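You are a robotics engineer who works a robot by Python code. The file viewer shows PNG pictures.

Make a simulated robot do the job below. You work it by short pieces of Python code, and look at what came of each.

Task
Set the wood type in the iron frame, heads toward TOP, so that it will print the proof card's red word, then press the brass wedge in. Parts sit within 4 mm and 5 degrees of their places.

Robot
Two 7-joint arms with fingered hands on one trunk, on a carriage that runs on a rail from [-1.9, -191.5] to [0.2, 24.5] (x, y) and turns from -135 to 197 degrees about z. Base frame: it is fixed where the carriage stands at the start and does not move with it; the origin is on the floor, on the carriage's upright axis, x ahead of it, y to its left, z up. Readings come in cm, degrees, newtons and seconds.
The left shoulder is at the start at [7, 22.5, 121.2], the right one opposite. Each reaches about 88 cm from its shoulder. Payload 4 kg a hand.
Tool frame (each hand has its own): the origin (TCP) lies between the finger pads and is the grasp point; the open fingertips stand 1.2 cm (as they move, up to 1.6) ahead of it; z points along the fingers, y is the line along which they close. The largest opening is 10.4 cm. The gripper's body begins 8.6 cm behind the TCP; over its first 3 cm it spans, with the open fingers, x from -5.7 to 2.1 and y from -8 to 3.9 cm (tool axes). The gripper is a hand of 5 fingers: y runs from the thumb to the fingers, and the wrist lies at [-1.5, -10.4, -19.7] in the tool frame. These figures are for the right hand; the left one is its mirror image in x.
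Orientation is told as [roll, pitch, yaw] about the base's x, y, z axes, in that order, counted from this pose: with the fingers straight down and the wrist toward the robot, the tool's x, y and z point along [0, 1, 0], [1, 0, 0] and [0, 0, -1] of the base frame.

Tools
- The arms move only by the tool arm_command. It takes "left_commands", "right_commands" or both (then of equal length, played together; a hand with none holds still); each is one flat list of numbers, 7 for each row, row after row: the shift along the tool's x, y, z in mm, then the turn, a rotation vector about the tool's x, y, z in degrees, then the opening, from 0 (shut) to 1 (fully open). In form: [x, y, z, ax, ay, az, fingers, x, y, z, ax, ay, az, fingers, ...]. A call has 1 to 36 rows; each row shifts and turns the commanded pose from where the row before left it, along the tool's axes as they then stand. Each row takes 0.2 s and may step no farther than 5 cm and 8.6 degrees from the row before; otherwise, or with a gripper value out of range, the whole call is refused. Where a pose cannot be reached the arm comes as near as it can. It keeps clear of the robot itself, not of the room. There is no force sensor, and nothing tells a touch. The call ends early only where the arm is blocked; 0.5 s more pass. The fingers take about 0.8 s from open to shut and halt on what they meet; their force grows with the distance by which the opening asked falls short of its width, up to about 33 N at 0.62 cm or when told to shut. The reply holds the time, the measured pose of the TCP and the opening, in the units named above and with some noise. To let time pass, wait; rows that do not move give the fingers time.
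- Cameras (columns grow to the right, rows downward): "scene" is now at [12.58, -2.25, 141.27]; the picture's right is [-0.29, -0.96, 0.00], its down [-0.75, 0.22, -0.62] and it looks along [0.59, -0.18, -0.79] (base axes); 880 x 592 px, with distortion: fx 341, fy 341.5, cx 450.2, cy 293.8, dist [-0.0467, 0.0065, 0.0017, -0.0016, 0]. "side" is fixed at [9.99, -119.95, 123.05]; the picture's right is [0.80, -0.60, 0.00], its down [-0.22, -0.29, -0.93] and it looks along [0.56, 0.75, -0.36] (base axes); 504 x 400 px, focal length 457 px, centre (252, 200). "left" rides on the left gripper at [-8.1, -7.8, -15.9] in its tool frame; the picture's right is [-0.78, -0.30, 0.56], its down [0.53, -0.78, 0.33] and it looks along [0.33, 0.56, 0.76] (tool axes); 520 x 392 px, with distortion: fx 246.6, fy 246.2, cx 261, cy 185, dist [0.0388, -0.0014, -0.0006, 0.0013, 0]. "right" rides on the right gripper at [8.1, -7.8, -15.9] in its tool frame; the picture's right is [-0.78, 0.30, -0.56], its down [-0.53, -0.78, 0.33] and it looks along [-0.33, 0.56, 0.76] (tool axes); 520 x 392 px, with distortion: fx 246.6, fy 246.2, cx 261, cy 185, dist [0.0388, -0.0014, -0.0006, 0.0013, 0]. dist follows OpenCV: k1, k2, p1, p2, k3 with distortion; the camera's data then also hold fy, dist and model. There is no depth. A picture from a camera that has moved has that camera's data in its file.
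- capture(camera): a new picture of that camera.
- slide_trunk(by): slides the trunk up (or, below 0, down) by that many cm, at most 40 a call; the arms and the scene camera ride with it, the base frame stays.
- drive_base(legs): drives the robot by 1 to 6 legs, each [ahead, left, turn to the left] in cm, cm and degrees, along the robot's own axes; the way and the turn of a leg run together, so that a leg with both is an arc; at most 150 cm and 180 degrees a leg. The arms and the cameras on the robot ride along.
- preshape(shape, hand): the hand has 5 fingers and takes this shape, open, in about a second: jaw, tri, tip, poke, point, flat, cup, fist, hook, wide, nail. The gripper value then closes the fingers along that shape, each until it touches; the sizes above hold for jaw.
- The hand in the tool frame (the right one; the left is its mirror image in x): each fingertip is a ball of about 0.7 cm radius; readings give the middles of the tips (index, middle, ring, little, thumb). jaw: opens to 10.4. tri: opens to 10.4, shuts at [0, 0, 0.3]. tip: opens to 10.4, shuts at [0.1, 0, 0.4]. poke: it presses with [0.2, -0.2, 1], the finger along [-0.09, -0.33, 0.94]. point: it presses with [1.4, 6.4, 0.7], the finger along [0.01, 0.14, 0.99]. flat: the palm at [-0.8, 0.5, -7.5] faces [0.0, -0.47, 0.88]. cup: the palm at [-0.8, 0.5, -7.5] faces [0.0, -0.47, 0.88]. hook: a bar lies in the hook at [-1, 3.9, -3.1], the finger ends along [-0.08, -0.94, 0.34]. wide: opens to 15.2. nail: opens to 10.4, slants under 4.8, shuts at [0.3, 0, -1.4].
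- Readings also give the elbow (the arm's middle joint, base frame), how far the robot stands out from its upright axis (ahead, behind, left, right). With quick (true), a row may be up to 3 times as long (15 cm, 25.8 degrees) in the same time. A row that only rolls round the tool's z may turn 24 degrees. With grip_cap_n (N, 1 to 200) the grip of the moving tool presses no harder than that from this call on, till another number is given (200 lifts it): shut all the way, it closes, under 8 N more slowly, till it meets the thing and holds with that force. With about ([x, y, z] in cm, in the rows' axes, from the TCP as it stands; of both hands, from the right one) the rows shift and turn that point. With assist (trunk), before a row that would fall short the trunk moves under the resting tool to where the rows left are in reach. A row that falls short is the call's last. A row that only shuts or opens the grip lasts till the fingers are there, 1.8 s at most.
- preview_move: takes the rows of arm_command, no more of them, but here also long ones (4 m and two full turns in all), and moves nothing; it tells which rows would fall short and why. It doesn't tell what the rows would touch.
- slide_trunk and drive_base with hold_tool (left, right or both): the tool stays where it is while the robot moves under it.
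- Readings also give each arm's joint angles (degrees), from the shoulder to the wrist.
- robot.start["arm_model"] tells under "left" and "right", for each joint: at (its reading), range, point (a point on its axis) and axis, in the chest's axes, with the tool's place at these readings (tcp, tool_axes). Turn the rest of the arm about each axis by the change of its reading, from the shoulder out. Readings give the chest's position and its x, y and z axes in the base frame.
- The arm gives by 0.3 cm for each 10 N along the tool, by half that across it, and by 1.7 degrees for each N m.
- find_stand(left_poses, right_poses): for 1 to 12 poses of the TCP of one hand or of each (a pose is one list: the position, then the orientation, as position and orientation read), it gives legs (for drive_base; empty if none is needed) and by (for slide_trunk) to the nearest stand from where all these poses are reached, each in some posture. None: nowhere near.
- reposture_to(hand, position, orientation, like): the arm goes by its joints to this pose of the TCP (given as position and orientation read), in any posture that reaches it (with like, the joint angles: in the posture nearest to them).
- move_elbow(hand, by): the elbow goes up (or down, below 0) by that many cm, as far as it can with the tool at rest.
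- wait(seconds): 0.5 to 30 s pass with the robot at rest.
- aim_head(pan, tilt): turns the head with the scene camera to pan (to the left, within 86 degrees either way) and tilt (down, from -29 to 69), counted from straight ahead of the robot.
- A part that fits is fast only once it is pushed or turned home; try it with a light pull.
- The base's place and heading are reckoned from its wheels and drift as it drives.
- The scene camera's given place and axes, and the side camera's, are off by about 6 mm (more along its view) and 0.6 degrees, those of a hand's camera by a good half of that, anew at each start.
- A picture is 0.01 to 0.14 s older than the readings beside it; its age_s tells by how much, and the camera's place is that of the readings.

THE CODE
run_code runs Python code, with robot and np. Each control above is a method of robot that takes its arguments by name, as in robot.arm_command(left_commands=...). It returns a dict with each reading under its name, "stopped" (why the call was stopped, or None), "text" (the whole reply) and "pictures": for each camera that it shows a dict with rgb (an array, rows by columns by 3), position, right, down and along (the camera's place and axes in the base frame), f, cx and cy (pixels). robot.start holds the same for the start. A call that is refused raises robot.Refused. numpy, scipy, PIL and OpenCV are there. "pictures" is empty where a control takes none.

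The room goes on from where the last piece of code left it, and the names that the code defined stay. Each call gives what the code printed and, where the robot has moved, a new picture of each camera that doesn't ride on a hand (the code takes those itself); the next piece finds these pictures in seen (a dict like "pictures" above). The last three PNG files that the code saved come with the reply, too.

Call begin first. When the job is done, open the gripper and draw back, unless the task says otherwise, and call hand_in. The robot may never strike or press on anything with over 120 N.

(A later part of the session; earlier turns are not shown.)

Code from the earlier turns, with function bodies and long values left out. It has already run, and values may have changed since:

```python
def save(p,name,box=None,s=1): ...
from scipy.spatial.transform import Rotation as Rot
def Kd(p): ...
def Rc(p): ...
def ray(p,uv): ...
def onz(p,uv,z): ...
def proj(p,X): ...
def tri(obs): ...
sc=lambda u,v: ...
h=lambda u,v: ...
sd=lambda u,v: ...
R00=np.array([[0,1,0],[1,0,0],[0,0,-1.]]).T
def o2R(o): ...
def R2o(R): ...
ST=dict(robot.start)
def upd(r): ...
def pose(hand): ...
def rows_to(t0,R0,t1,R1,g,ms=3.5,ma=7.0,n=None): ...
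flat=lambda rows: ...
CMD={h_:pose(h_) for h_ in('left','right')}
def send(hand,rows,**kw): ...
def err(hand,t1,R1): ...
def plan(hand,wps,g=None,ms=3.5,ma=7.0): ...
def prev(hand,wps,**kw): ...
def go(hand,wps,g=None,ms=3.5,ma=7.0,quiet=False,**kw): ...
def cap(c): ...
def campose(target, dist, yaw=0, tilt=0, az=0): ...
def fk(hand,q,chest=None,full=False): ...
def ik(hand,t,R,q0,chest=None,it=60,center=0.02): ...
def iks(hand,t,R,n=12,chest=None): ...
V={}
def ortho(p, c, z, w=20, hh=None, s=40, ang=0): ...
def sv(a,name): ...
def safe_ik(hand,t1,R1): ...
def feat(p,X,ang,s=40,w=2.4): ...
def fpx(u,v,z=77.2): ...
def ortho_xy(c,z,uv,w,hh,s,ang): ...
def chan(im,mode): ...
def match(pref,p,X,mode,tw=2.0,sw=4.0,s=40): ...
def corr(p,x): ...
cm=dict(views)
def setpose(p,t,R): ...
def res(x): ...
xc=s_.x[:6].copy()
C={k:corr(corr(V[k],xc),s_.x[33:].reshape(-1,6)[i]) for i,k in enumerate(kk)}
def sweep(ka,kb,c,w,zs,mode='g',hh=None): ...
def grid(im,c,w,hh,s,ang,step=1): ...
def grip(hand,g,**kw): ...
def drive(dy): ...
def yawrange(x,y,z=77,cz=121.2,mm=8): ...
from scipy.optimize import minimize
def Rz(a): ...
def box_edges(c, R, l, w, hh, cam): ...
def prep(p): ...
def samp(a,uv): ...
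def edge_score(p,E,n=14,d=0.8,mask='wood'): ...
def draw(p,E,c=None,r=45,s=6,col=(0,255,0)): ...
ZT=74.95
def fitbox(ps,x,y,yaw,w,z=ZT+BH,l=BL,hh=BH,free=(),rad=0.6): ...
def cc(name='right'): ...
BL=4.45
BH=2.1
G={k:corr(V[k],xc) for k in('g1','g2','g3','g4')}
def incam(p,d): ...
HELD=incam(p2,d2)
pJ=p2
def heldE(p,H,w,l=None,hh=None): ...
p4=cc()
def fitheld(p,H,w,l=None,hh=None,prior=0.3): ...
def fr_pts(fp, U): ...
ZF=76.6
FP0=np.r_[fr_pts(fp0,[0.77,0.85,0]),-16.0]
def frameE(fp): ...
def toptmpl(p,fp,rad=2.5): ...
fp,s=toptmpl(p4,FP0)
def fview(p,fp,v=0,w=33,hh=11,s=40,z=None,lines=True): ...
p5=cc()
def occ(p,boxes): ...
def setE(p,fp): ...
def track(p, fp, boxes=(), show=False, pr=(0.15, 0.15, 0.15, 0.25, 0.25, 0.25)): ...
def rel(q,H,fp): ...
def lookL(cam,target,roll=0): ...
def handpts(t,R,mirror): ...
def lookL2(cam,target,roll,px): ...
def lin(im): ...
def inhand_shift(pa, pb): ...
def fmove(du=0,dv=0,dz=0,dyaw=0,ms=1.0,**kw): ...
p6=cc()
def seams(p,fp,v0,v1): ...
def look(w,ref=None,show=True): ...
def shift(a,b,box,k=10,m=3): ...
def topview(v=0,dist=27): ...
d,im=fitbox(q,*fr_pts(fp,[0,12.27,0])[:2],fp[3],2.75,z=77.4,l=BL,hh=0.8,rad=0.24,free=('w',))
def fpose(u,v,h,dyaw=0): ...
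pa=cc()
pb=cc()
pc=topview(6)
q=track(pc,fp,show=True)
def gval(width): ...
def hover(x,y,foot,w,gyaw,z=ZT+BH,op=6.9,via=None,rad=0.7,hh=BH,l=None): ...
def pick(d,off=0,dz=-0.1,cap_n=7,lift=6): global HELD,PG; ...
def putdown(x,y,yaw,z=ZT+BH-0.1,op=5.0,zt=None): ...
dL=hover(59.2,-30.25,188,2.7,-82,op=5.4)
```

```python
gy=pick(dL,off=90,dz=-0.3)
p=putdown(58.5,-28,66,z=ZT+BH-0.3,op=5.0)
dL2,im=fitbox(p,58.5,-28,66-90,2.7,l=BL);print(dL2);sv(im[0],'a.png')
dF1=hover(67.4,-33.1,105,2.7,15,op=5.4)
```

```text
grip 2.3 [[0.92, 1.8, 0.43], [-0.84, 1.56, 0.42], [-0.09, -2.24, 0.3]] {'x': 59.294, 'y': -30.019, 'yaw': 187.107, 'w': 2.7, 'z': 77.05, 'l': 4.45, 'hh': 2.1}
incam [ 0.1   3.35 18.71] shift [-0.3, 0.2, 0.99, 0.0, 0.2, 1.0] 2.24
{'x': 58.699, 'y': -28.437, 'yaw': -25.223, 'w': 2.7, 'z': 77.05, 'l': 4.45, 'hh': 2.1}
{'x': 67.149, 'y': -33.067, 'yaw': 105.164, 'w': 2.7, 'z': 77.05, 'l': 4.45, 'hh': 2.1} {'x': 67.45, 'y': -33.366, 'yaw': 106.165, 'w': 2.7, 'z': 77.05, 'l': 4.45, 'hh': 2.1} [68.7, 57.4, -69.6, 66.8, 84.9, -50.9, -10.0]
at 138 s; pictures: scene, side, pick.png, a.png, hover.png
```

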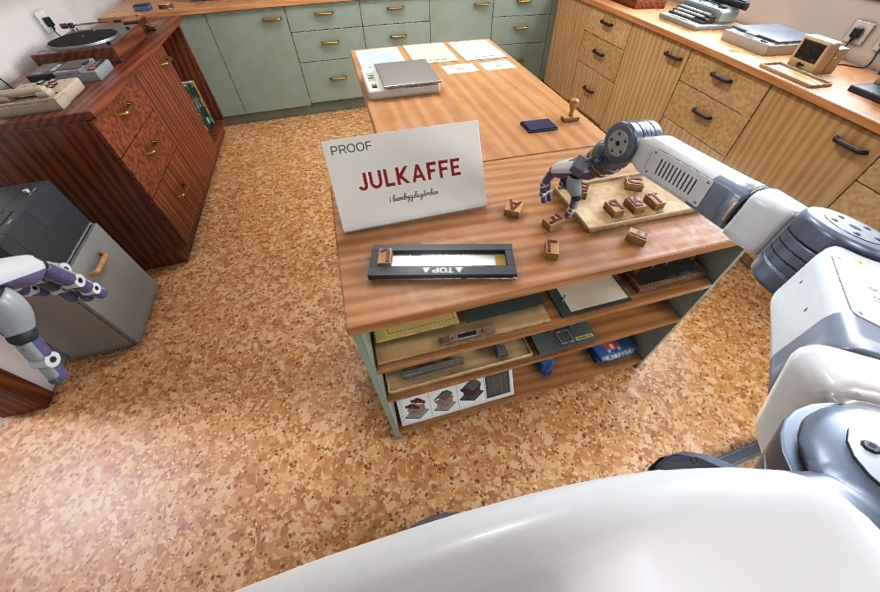

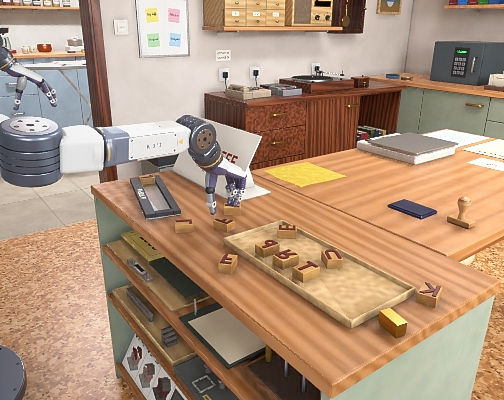

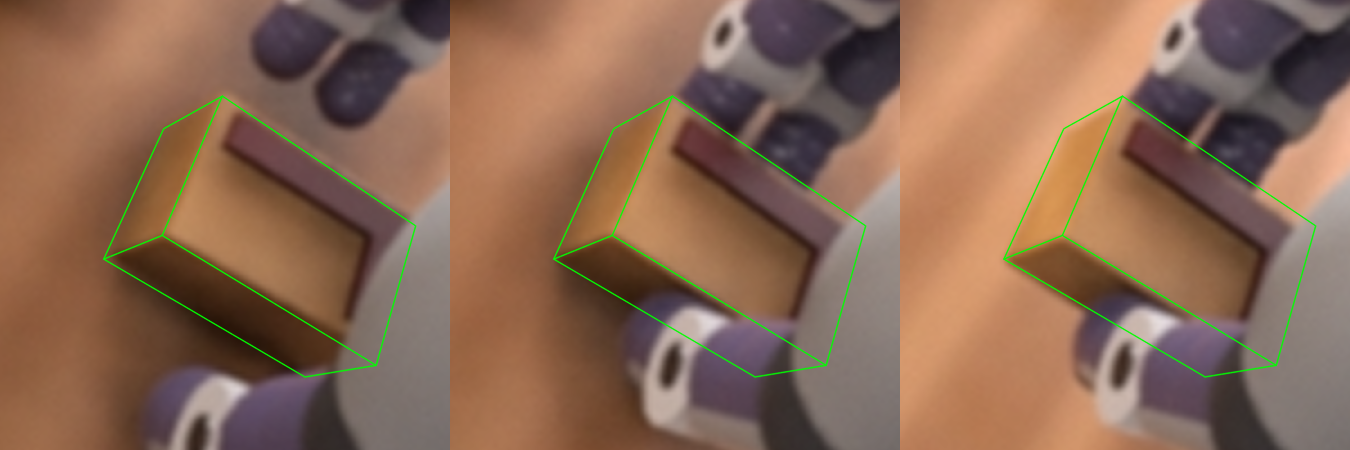

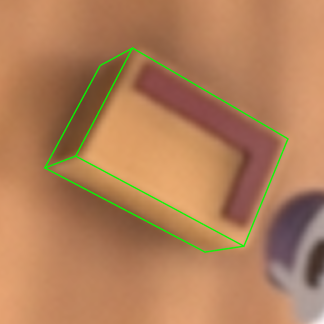

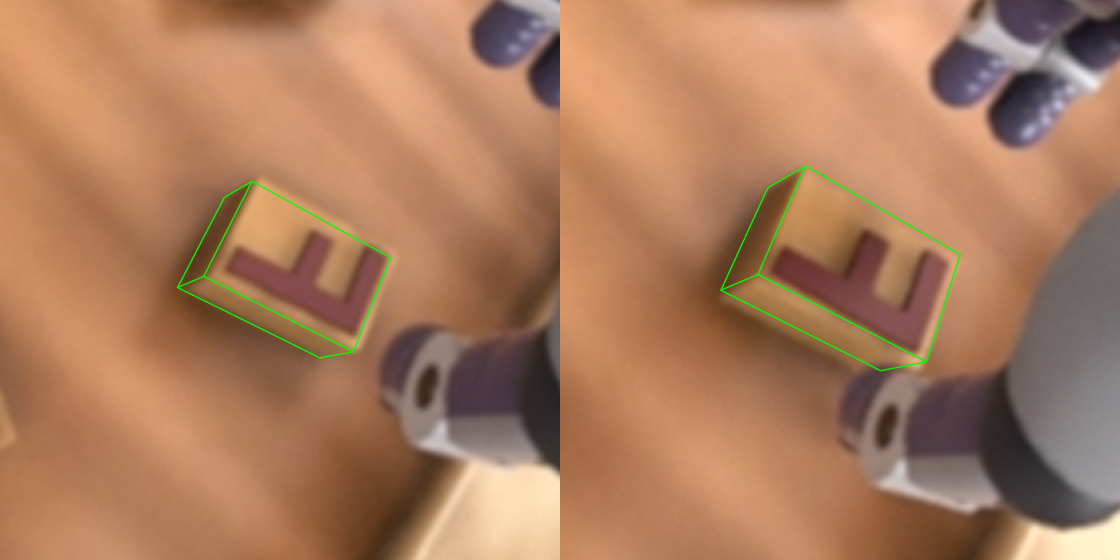

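```python
gy=pick(dF1,off=-90,dz=-0.3)
p=putdown(66,-33.5,-88,z=ZT+BH-0.3,op=5.0)
dF1b,im=fitbox(p,66,-33.5,2,2.75,l=BL);print(dF1b);sv(im[0],'a.png')
go('right',[([62,-28,90],[0,0,0])],quiet=True)
drive(-52)
go('right',[([68,-64,90],[0,0,10])],quiet=True);p=cc();pU0=p
sv(ortho(p,[74,-60],77.3,16,16,40),'b.png')
```

```text
grip 2.4 [[0.84, 1.79, 0.39], [-0.9, 1.64, 0.3], [-0.03, -2.27, 0.32]] {'x': 67.142, 'y': -33.225, 'yaw': 105.391, 'w': 2.7, 'z': 77.05, 'l': 4.45, 'hh': 2.1}
incam [-0.2   3.33 18.68] shift [-0.1, -0.5, 0.98, -0.2, -0.9, 0.96] 2.15
{'x': 66.227, 'y': -33.189, 'yaw': -0.072, 'w': 2.75, 'z': 77.05, 'l': 4.45, 'hh': 2.1}
base [ 0.05 11.22 -0.8 ] -> [-0.53, -42.19, 0.4] [-0.52, -42.01, 109.48]
at 161 s; pictures: scene, side, pick.png, a.png, b.png
```

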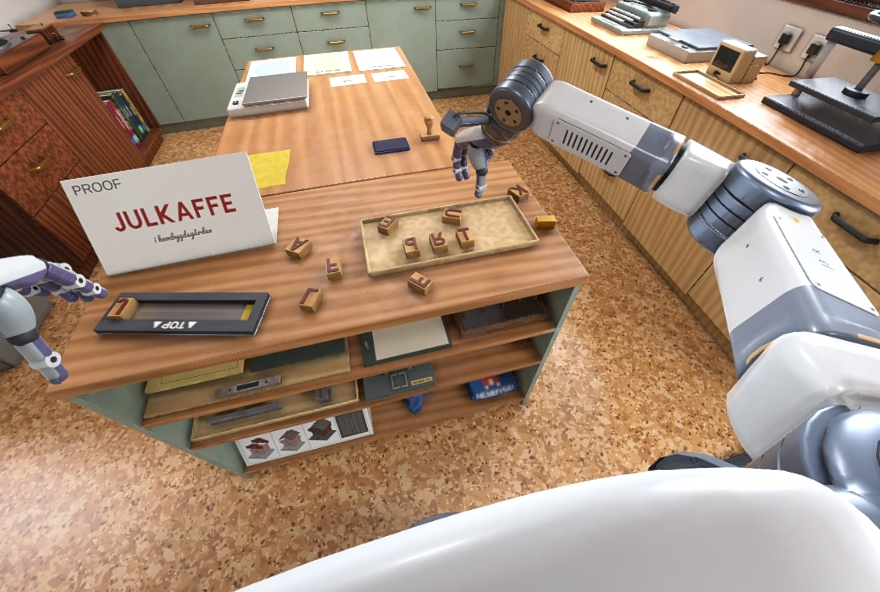

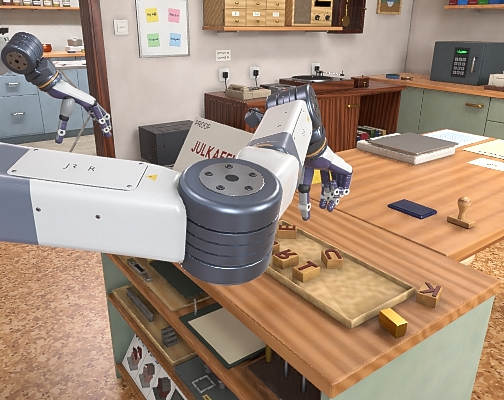

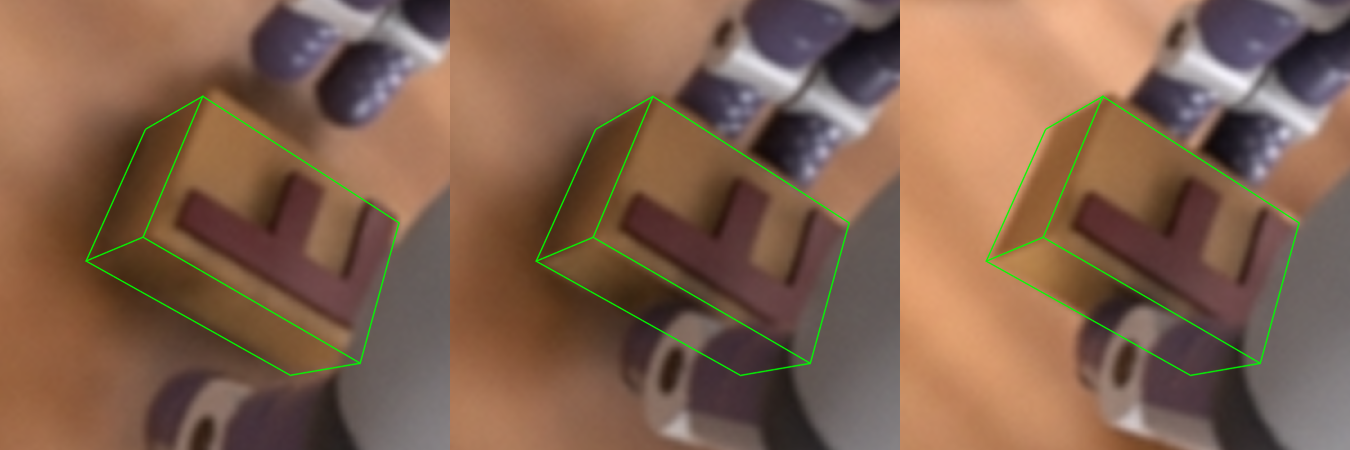

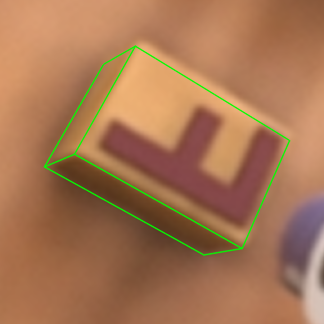

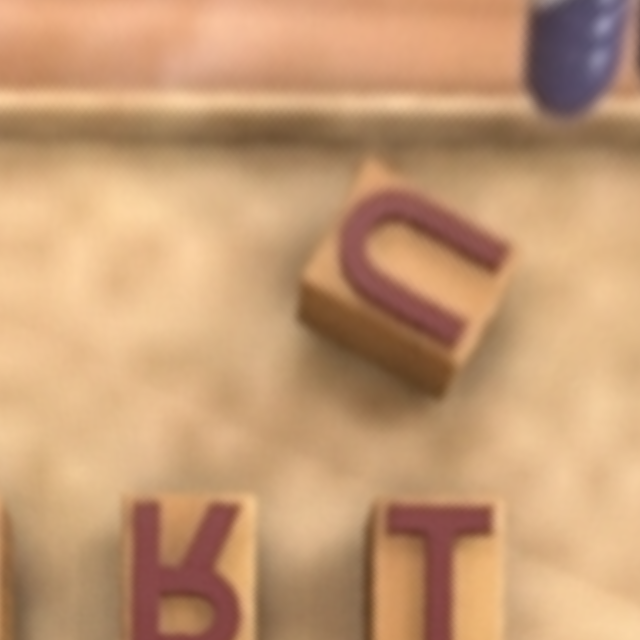

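```python
d,im=fitbox([G['g1'],G['g2'],G['g4']],75.5,-62.2,60,3.4,z=77.3,l=BL,free=('z',),rad=0.48);print(d)
dE,im2=fitbox([G['g1'],G['g4']],77.0,-46.1,138,2.9,z=77.3,l=BL,free=('z',),rad=0.48);print(dE)
sv(np.hstack(im+im2[:1]),'a.png')
CG=C;C=dict(C);C.update(G)
zs=np.arange(74.3,76.5,0.05)
print([sweep('g1',k,c,6,zs) for k in('g2','g4') for c in([72,-69],[72,-55])],[sweep('g1',k,[56,-56],5,zs) for k in('g2','g4')])
for cz in(109,104,99):
    ch=(np.array([-0.5,-42,cz]),np.eye(3))
    print(cz,[ik('right',np.array([75.5,-62.3,z]),o2R([0,0,60]),ST['right_joint angles'],ch) for z in(77,86)])
```

```text
{'x': 75.226, 'y': -62.15, 'yaw': 60.714, 'w': 3.4, 'z': 77.52, 'l': 4.45, 'hh': 2.1}
{'x': 76.536, 'y': -46.617, 'yaw': 137.627, 'w': 2.9, 'z': 77.551, 'l': 4.45, 'hh': 2.1}
[(np.float64(75.15), np.float64(0.94)), (np.float64(74.6), np.float64(0.43)), (np.float64(75.7), np.float64(0.84)), (np.float64(76.5), np.float64(0.26))] [(np.float64(74.3), np.float64(0.21)), (np.float64(74.75), np.float64(0.94))]
109 [(array([ 77.45,   9.36, -57.98,   6.96,  94.68, -66.38, -73.73]), np.float64(0.370639577035578), np.float64(4.956177750237321)), (array([ 81.42,  15.33, -56.67,  21.29,  89.99, -73.54, -61.24]), np.float64(2.929642751054232e-14), np.float64(19.291435202136608))]
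104 [(array([ 79.22,  12.91, -55.06,  15.76,  89.49, -70.89, -66.19]), np.float64(2.8550735339138424e-12), np.float64(13.763213819755462)), (array([ 85.75,  15.75, -57.56,  22.1 ,  90.41, -77.1 , -58.43]), np.float64(5.317214951750687e-14), np.float64(20.0976101145486))]
99 [(array([ 82.19,  15.59, -56.92,  21.87,  90.09, -74.23, -60.45]), np.float64(4.4938668397781776e-14), np.float64(19.869617949610834)), (array([ 91.42,  13.6 , -57.31,  17.02,  90.03, -80.92, -58.72]), np.float64(3.716620776294241e-13), np.float64(15.024790100446765))]
at 161 s; pictures: a.png
```

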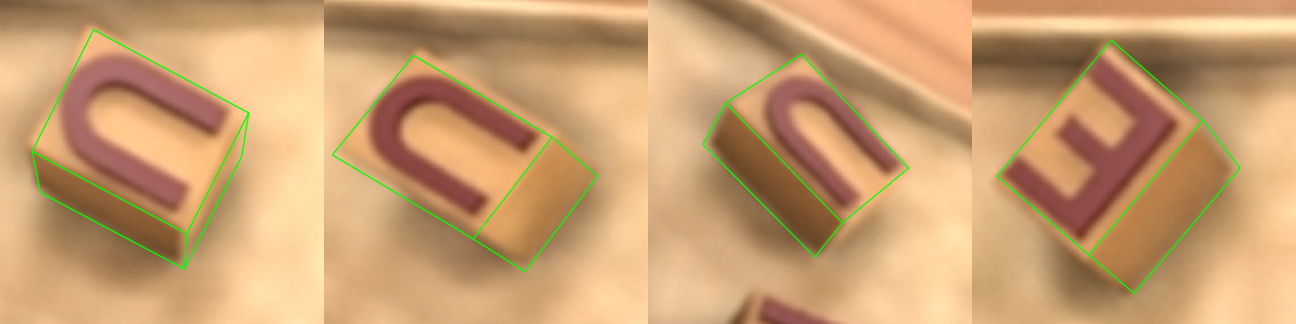

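```python
def base_to(y,hd):
    b=ST['robot x, y, heading'];h0=np.radians(b[2]);dy=y-b[1];legs=[]
    if abs(dy)>0.5: legs.append([float(dy*np.sin(h0)+0.0097*dy*np.cos(h0)),float(dy*np.cos(h0)),0])
    if abs(hd-b[2])>2: legs.append([0,0,float(hd-b[2])])
    r=upd(robot.drive_base(legs=legs))
    for h_ in CMD: CMD[h_]=pose(h_)
    print('base',ST['robot x, y, heading'],'R',ST['right_position'],ST['right_orientation'],'L',ST['left_position'])
go('right',[([56,-72,91],[0,0,0])],quiet=True)
base_to(-48,20)
go('right',[([68,-64,90],[0,0,20])],quiet=True);p=cc()
d,im=fitbox(p,75.4,-62.2,60,3.4,z=77.45,l=BL,rad=1.5);print(d);sv(im[0],'a.png')
dU=hover(d['x'],d['y'],d['yaw'],3.4,d['yaw'],z=77.45,op=6.2)
```

```text
base [-0.14, -47.53, 19.7] R [62.76, -57.73, 90.84] [0.2, -0.1, 18.8] L [30.14, 0.1, 96.23]
{'x': 75.355, 'y': -61.797, 'yaw': 60.533, 'w': 3.4, 'z': 77.45, 'l': 4.45, 'hh': 2.1}
{'x': 75.158, 'y': -62.248, 'yaw': 60.557, 'w': 3.4, 'z': 77.45, 'l': 4.45, 'hh': 2.1} {'x': 75.315, 'y': -62.188, 'yaw': 60.501, 'w': 3.4, 'z': 77.45, 'l': 4.45, 'hh': 2.1} [68.7, 53.1, -66.3, 62.3, 99.1, -60.0, -41.0]
at 169 s; pictures: scene, side, a.png, hover.png
```

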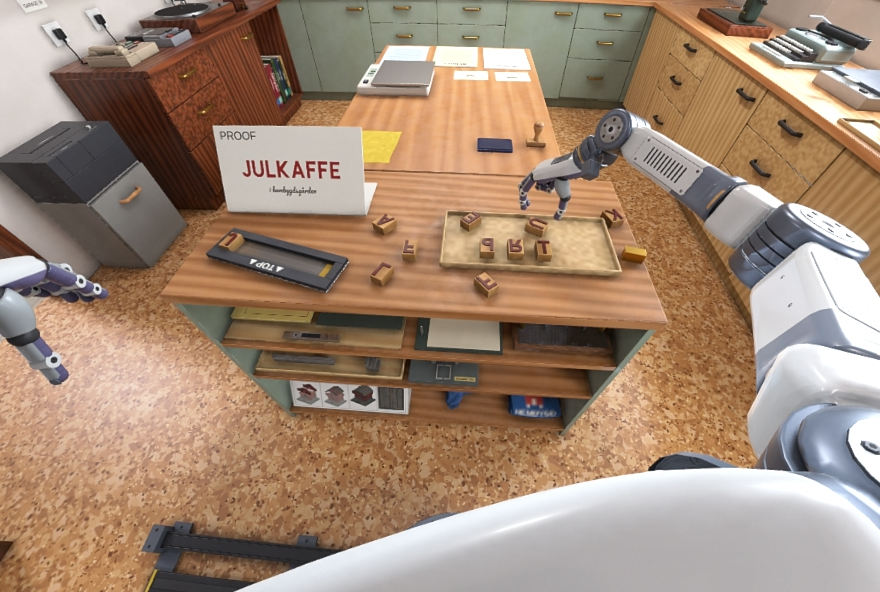

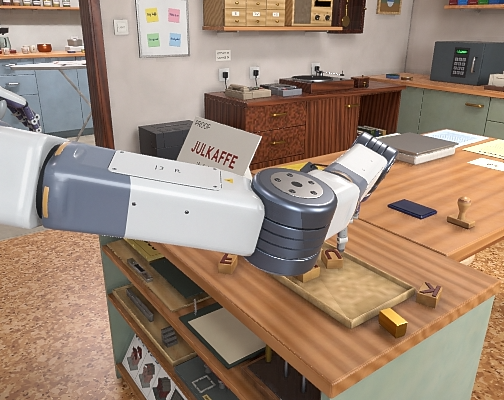

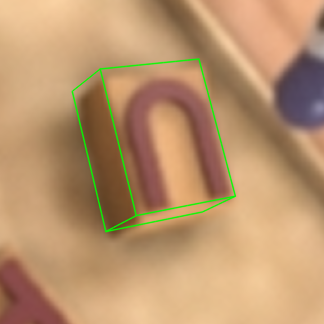

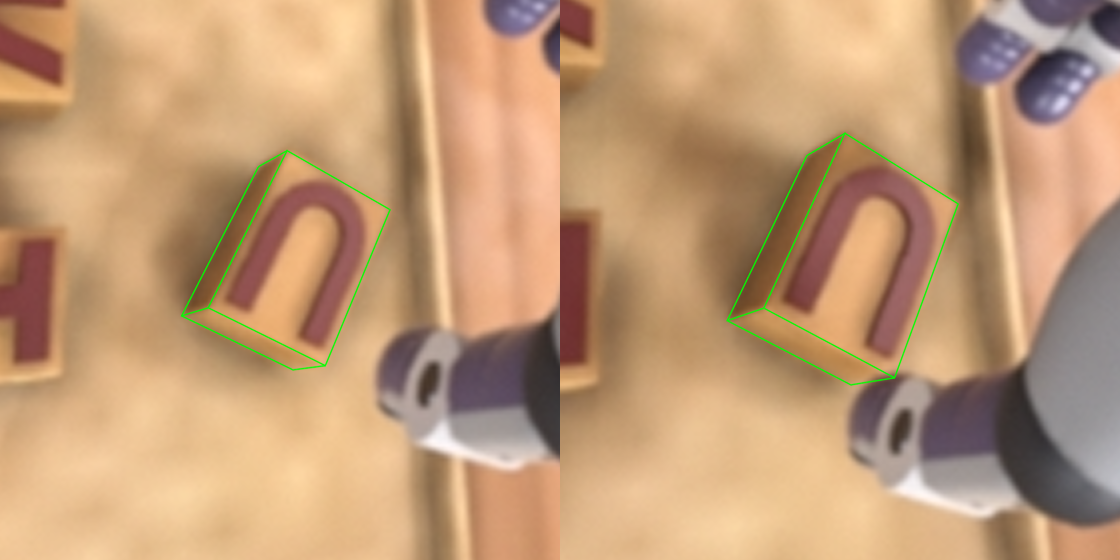

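```python
gy=pick(dU,dz=-0.1,lift=10)
go('right',[([60,-60,88],[0,0,8])],ms=2.5,ma=6,quiet=True)
base_to(10,0)
def locate(w):
    global fp
    go('right',[([59,-9,87],[0,0,-16])],ms=2.5,ma=6,quiet=True);p=cc()
    f0,s=toptmpl(p,FP0)
    best=[]
    # refine yaw and place with the edge tracker
    q=track(p,f0,[heldE(p,HELD,w)],pr=(.1,.1,.05,.1,.1,.1))
    print('label',f0,s);return p,f0
p,f0=locate(3.4);sv(fview(p,f0),'a.png');print(inhand_shift(PG,p))
```

```text
grip 4.15 [[1.0, 2.72, 0.34], [-0.75, 2.76, 0.33], [0.05, -2.92, 0.3]] {'x': 75.309, 'y': -62.048, 'yaw': 62.751, 'w': 3.4, 'z': 77.45, 'l': 4.45, 'hh': 2.1}
incam [-0.38  3.17 19.25] shift [-0.5, 1.1, 0.98, -0.2, 0.8, 0.99] 4.01
base [0.27, 10.48, 0.4] R [53.21, -20.85, 88.26] [-0.1, 0.1, -11.1] L [44.89, 46.01, 96.24]
label [ 62.67  -4.28  76.6  -16.  ] 0.9873170852661133
[-0.4, 1.2, 0.91, -0.3, -0.4, 0.91]
at 183 s; pictures: scene, side, pick.png, a.png
```

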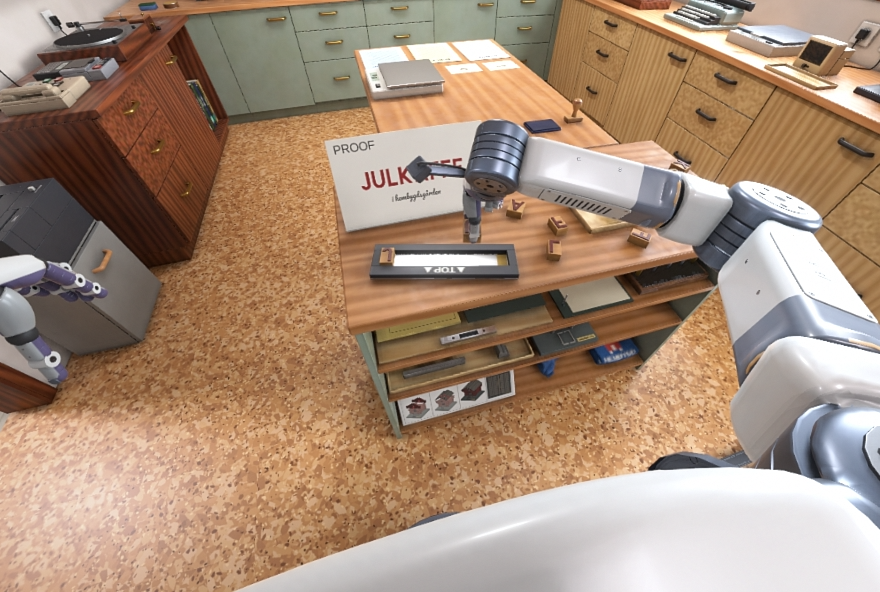

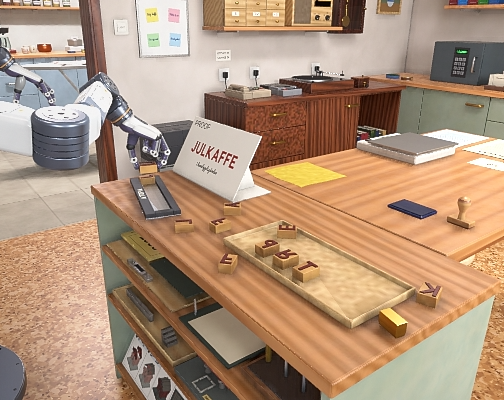

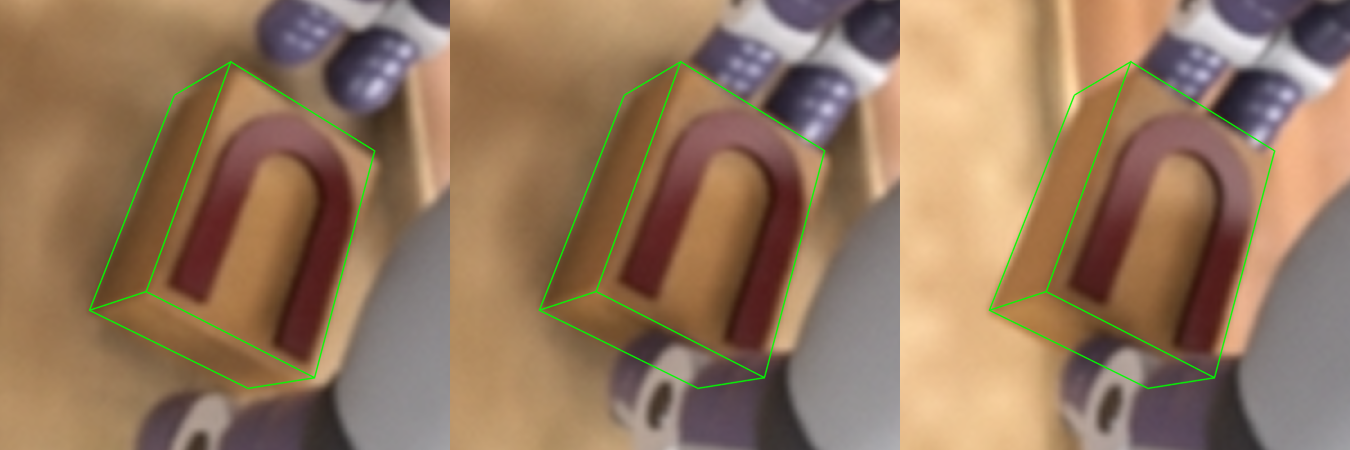

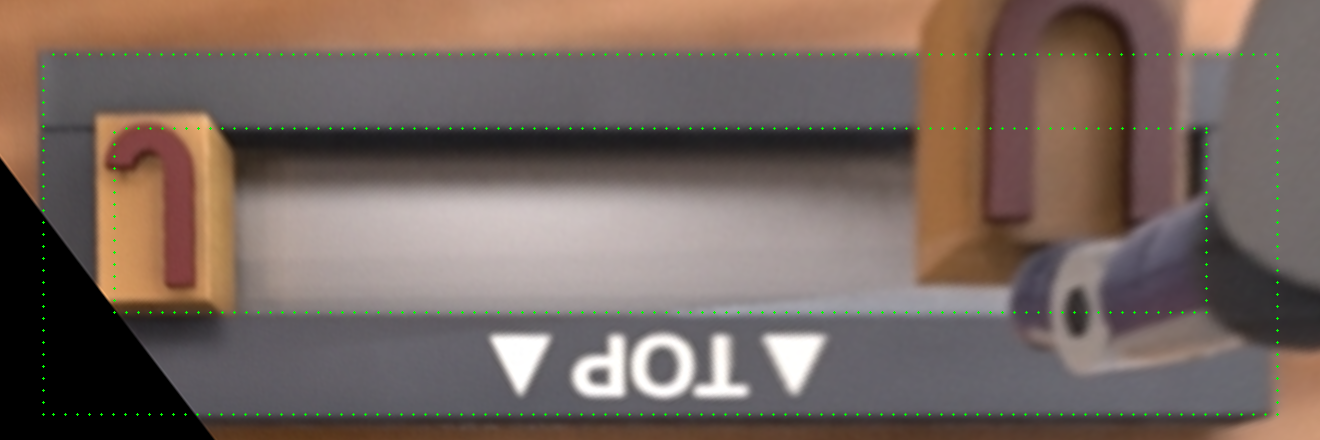

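```python
fp=np.r_[(f0[:2]+FP0[:2])/2,ZF,-16.0]
HT=np.mean([V[k]['tcp'][1].T@(corr(V[k],xc)['position']-V[k]['tcp'][0]) for k in cm],0)
HR=Rot.from_matrix([V[k]['tcp'][1].T@Rc(corr(V[k],xc)) for k in cm]).mean().as_matrix()
def toolcam(p):
    # camera expressed in a frame with x = tool y, y = tool x, z = up (tool -z), origin TCP
    q=dict(p);M=R00;q['position']=M@HT;q['right'],q['down'],q['along']=(M@HR).T;return q
def leftE(x,y,z,yaw,w,l=4.45,hh=2.1,pitch=0):
    R=Rz(yaw)@Rot.from_euler('y',pitch,degrees=True).as_matrix();c=np.array([x,y,z]);P=lambda a,b,k:c+R@np.array([a*l/2,w/2-b,-k*hh])
    return [(P(-1,0,0),P(1,0,0)),(P(-1,0,1),P(1,0,1)),(P(-1,0,0),P(-1,0,1)),(P(1,0,0),P(1,0,1)),(P(-1,0,0),P(-1,w/2,0)),(P(-1,0,1),P(-1,w/2-0.6,1))]
def inhand(p,w,z,x0=-0.1,l=4.45,hh=2.1):
    q=toolcam(p);prep(q)
    f=lambda v:-edge_score(q,leftE(v[0],v[1],z,v[2]*12,w,l,hh),mask=None)
    st=sorted([(f([a,b,0]),a,b) for a in x0+np.arange(-.3,.31,.1) for b in np.arange(-.5,.51,.1)])[:3]
    r=min((minimize(f,np.array([a,b,0.]),method='Nelder-Mead',options=dict(initial_simplex=np.array([a,b,0])+np.vstack([np.zeros(3),0.06*np.eye(3)]),xatol=0.002,fatol=0.002)) for _,a,b in st),key=lambda r:r.fun)
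    d=dict(x=r.x[0],y=r.x[1],z=z,yaw=r.x[2]*12)
    return incam(q,d),np.array([d[k] for k in('x','y','z','yaw')]),draw(q,leftE(*[d[k] for k in('x','y','z','yaw')],w,l,hh),c=(244,228),r=48,s=5)
for p in(p4,p5,p6): print('J',inhand(p,2.7,0.2)[1])
qq=toolcam(p5);HJ=incam(pJ,dict(x=57.884,y=-63.658,yaw=77.359,z=77.05));print('J held old',qq['position']+Rc(qq)@HJ[0],'U',qq['position']+Rc(qq)@HELD[0])
go('right',[fpose(-0.1,6.0,4.0)],ms=2.5,quiet=True);p=cc()
H,v,im=inhand(p,3.4,0.1);print('U',v,ST['right_fingertips'])
sv(np.hstack([inhand(p5,2.7,0.2)[2],im]),'a.png')
for HH in(HELD,H):
    q=track(p,fp,[heldE(p,HH,3.4)],True);print(rel(p,HH,fp),rel(q,HH,fp))
sv(fview(p,fp),'b.png')
```

```text
J [ 0.    0.23  0.2  -1.08]
J [ 0.01  0.25  0.2  -0.6 ]
J [ 0.01  0.28  0.2  -0.07]
J held old [0.02 0.25 0.21] U [ 0.2   0.13 -0.08]
U [ 0.01  0.11  0.1  -0.24] [[0.91, 2.66, 0.39], [-0.8, 2.56, 0.44], [-2.5, -0.55, -6.62], [-3.64, -0.51, -7.17], [0.01, -2.91, 0.3]]
track [-0.15 -0.24  0.44 -0.67  0.4  -0.29] {np.str_('if'): (4, 0.69), np.str_('l'): (17, 0.17), np.str_('r'): (5, 0.09), np.str_('o'): (16, -0.15), np.str_('in'): (29, 0.25)} 1
(array([-0.  ,  6.29,  1.71]), array([-0.07,  0.24,  2.19])) (array([0.21, 6.13, 1.41]), array([-0.74,  0.65,  1.9 ]))
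track [-0.15 -0.21  0.42 -0.6   0.42 -0.27] {np.str_('if'): (5, 0.74), np.str_('l'): (17, 0.24), np.str_('r'): (5, 0.09), np.str_('o'): (16, -0.16), np.str_('in'): (26, 0.15)} 1
(array([-0.2 ,  6.27,  1.89]), array([-0.05,  0.22, -0.16])) (array([0.01, 6.11, 1.6 ]), array([-0.71,  0.55, -0.43]))
at 185 s; pictures: scene, side, a.png, b.png
```

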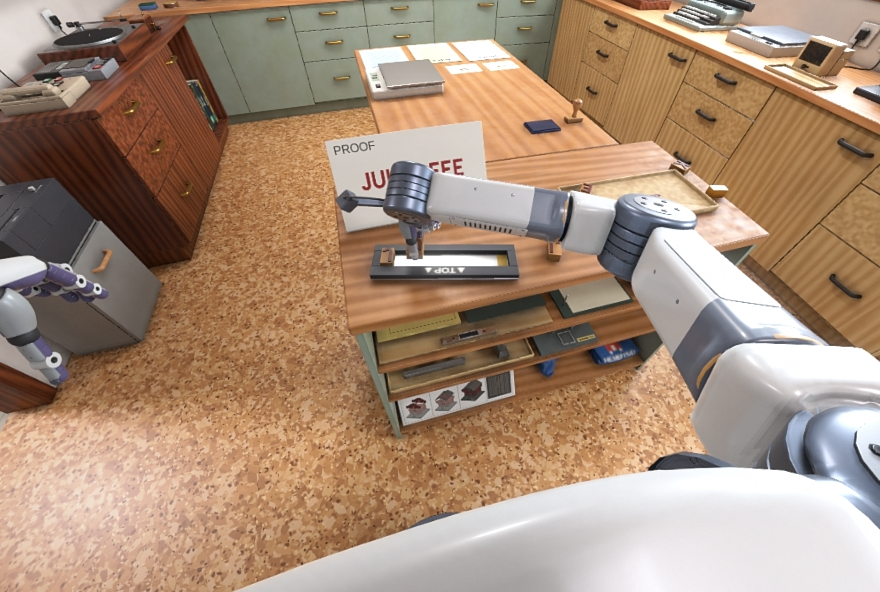

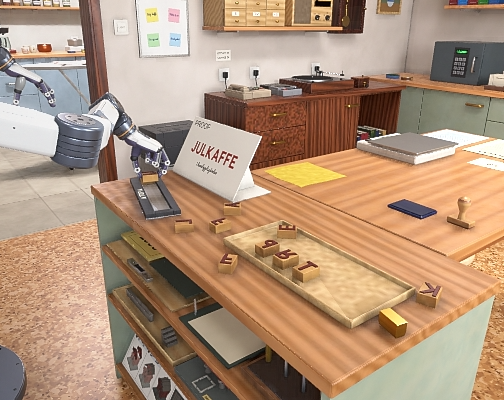

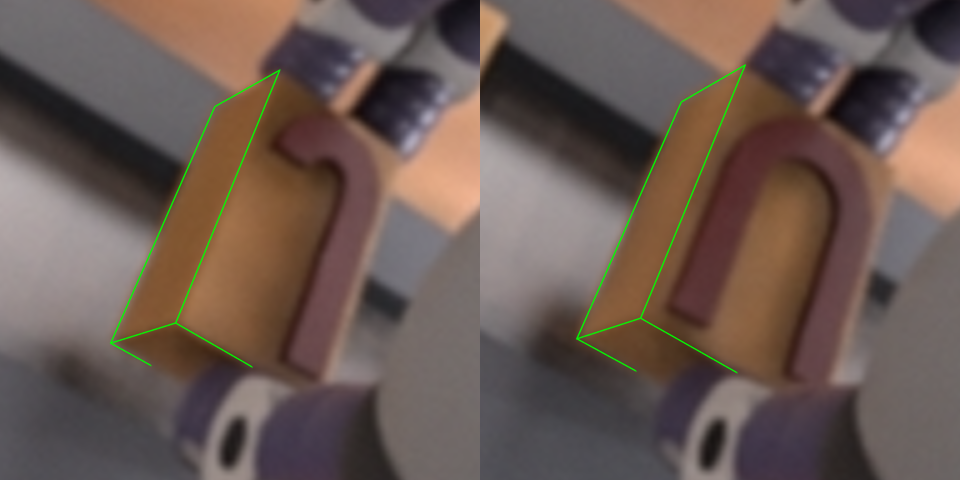

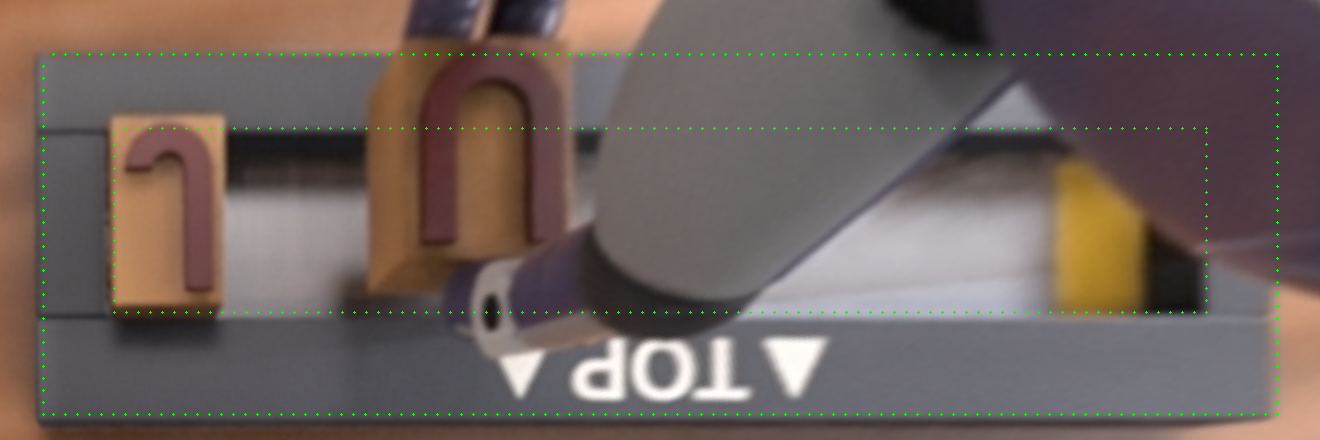

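```python
def cmdf(): return Rz(fp[3]).T@(CMD['right'][0]-fp[:3])
def meas(w,zt,ref=None,show=True,l=4.45,hh=2.1):
    p=cc();q=track(p,fp,[heldE(p,HELD,w,l,hh)]);b,ang=rel(q,HELD,fp);a,_=rel(p,HELD,fp)
    b[2]+=BH-hh;a[2]+=BH-hh
    hc=cmdf()[2]+zt-hh;dh=b[2]-hc
    us=b[0]+0.47*dh;vs=b[1]-0.45*dh
    if show: print('cmd',cmdf(),'hc %.2f u* %.2f v* %.2f yaw %.1f'%(hc,us,vs,ang[2]),'trk',b,'raw',a,inhand_shift(ref,p) if ref is not None else '')
    return p,us,vs,ang[2]
def align(w,zt,vt,h=0.6,l=4.45,hh=2.1):
    c=cmdf();fmove(dv=vt-c[1],dz=(h+hh-zt)-c[2],ms=1.5,quiet=True)
    for i in range(4):
        p,us,vs,yw=meas(w,zt,l=l,hh=hh)
        if abs(us)<0.04 and abs(vs-vt)<0.12 and abs(yw)<0.6: break
        fmove(du=-us,dv=vt-vs,dyaw=-yw if abs(yw)>0.4 else 0,quiet=True)
    return p
def enter(w,zt,ref,hs=(0.1,-0.2,-0.45),l=4.45,hh=2.1):
    ims=[]
    for h_ in hs:
        fmove(dz=h_+hh-zt-cmdf()[2],ms=0.25,quiet=True);p,us,vs,yw=meas(w,zt,ref,l=l,hh=hh)
        ims.append(draw(p,heldE(p,HELD,w,l,hh),c=(238,228),r=55,s=4))
        sh=inhand_shift(ref,p)
        if min(np.hypot(*sh[0:2]),np.hypot(*sh[3:5]))>1.0: print('SHIFT');break
    sv(np.hstack(ims),'enter.png');return p,vs
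HELD=H
pr=align(3.4,0.1,8.4)
p,vs=enter(3.4,0.1,pr)
```

```text
cmd [-0.1  8.4  2.6] hc 0.60 u* -0.21 v* 8.60 yaw 0.3 trk [-0.14  8.54  0.47] raw [-0.12  8.42  0.64] 
cmd [0.11 8.2  2.6 ] hc 0.60 u* -0.06 v* 8.43 yaw 0.2 trk [0.03 8.35 0.41] raw [0.1  8.37 0.51] 
cmd [0.17 8.17 2.6 ] hc 0.60 u* -0.02 v* 8.44 yaw 0.2 trk [0.06 8.37 0.43] raw [0.13 8.36 0.51] 
cmd [0.17 8.17 2.1 ] hc 0.10 u* -0.01 v* 8.29 yaw 0.1 trk [ 0.12  8.16 -0.18] raw [ 0.09  8.24 -0.  ] [-0.1, 0.0, 0.99, 0.0, -0.2, 0.99]
cmd [0.17 8.17 1.8 ] hc -0.20 u* -0.11 v* 8.50 yaw 0.3 trk [ 0.04  8.35 -0.52] raw [ 0.02  8.26 -0.34] [-0.6, 0.2, 0.99, -0.8, -0.1, 0.99]
cmd [0.17 8.17 1.55] hc -0.45 u* -0.01 v* 8.33 yaw 0.4 trk [ 0.07  8.25 -0.61] raw [-0.02  8.22 -0.51] [-0.4, 0.7, 0.99, -0.7, 0.5, 0.99]
at 189 s; pictures: scene, side, enter.png
```

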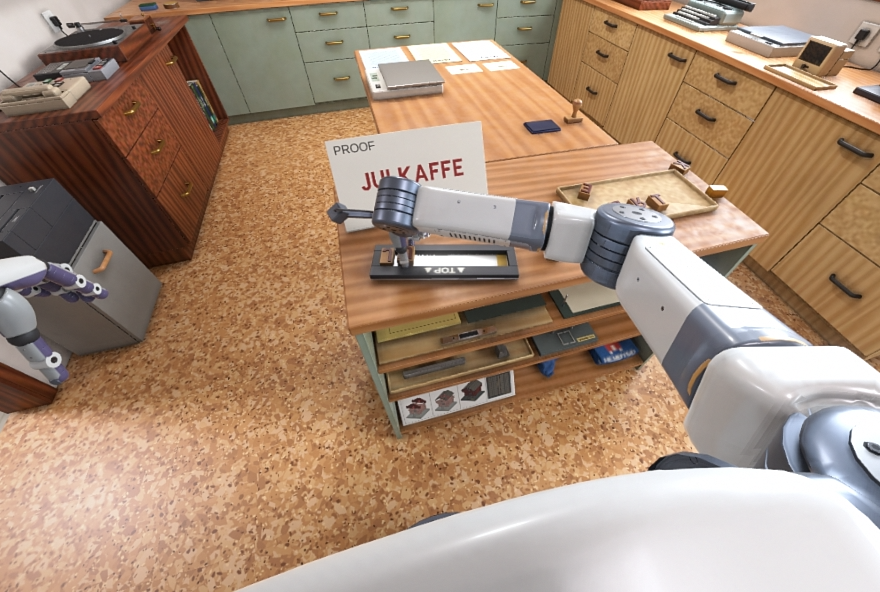

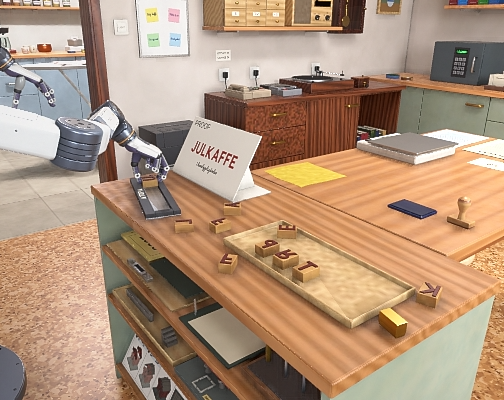

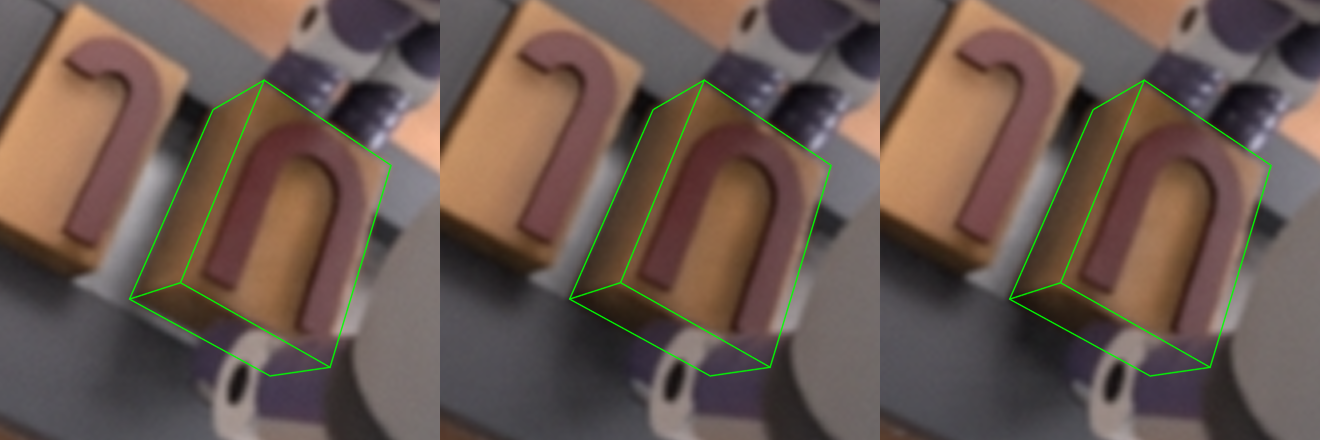

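```python
print(ST['right_position'],ST['right_orientation'],err('right',*CMD['right']),ST['right_fingertips'])
def enh(im,g=0.6):
    a=(im.astype('f4')/255)**g;lo,hi=np.percentile(a,[0.5,99.5]);return np.clip((a-lo)/(hi-lo)*255,0,255).astype('u1')
pa=cc()
print(rel(pa,HELD,fp))
sv(np.hstack([enh(draw(x,[],c=(232,232),r=42,s=8)) for x in(pr,pa)]),'a.png')
```

```text
[65.05, 3.47, 78.17] [-0.1, 0.2, -16.0] (array([-0.06, -0.05,  0.02]), array([-0.04,  0.22,  0.  ])) [[0.91, 2.66, 0.39], [-0.8, 2.56, 0.44], [-2.5, -0.55, -6.62], [-3.64, -0.51, -7.17], [0.11, -2.97, 0.35]]
(array([-0.02,  8.22, -0.51]), array([ 0.16,  0.05, -0.06]))
at 189 s; pictures: a.png
```

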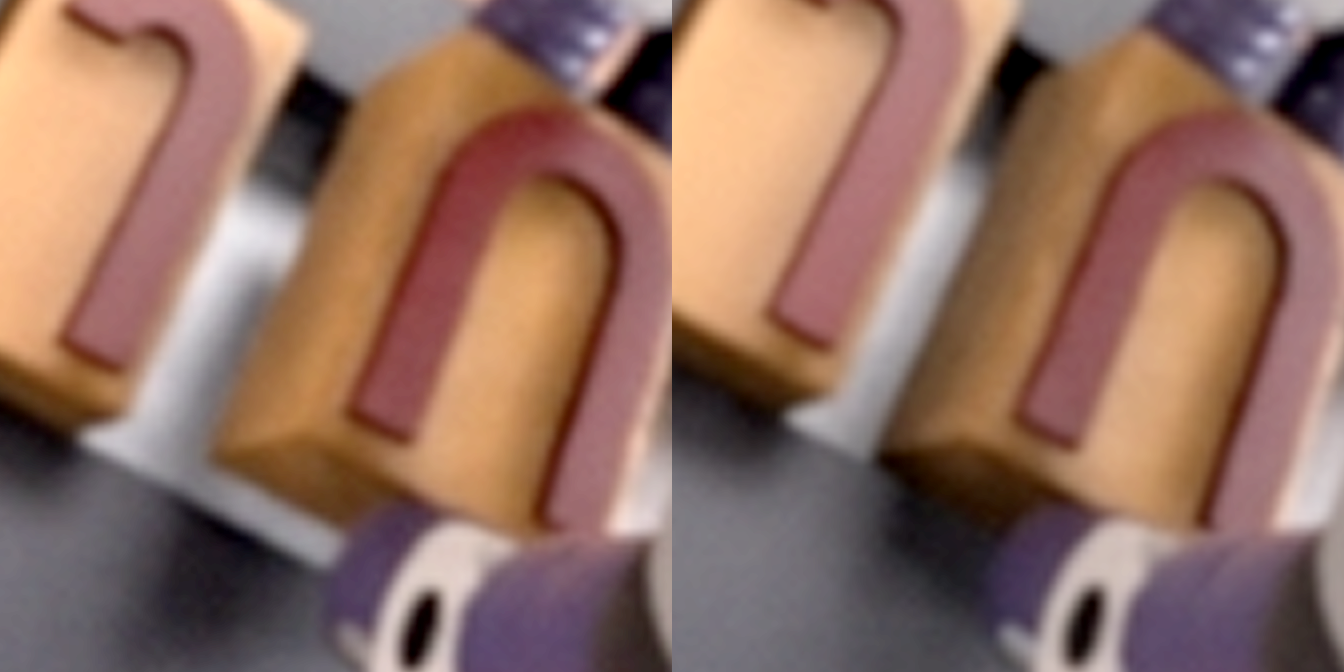

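```python
ims=[];pp=pa
for du,dz in((-0.12,0),(0,-0.2)):
    fmove(du=du,dz=dz,quiet=True);p,us,vs,yw=meas(3.4,0.1,pr);print('  J shift',shift(pp,p,(190,200,225,235),m=6),ST['right_position']);pp=p
    ims.append(enh(draw(p,[],c=(232,232),r=42,s=8)))
sv(np.hstack(ims),'a.png')
```

```text
cmd [0.05 8.17 1.55] hc -0.45 u* -0.00 v* 8.32 yaw 0.4 trk [ 0.07  8.25 -0.6 ] raw [-0.03  8.21 -0.51] [-0.5, 0.7, 0.99, -0.7, 0.7, 0.99]
  J shift (0.0, -0.09999999999999964, 1.0) [65.04, 3.47, 78.17]
cmd [0.05 8.17 1.35] hc -0.65 u* -0.05 v* 8.29 yaw 0.3 trk [-0.01  8.24 -0.75] raw [-0.17  8.12 -0.64] [-0.7, 0.2, 0.99, -1.1, -0.2, 0.99]
  J shift (0.7999999999999998, -1.4000000000000004, 1.0) [65.01, 3.47, 78.05]
at 190 s; pictures: scene, side, a.png
```

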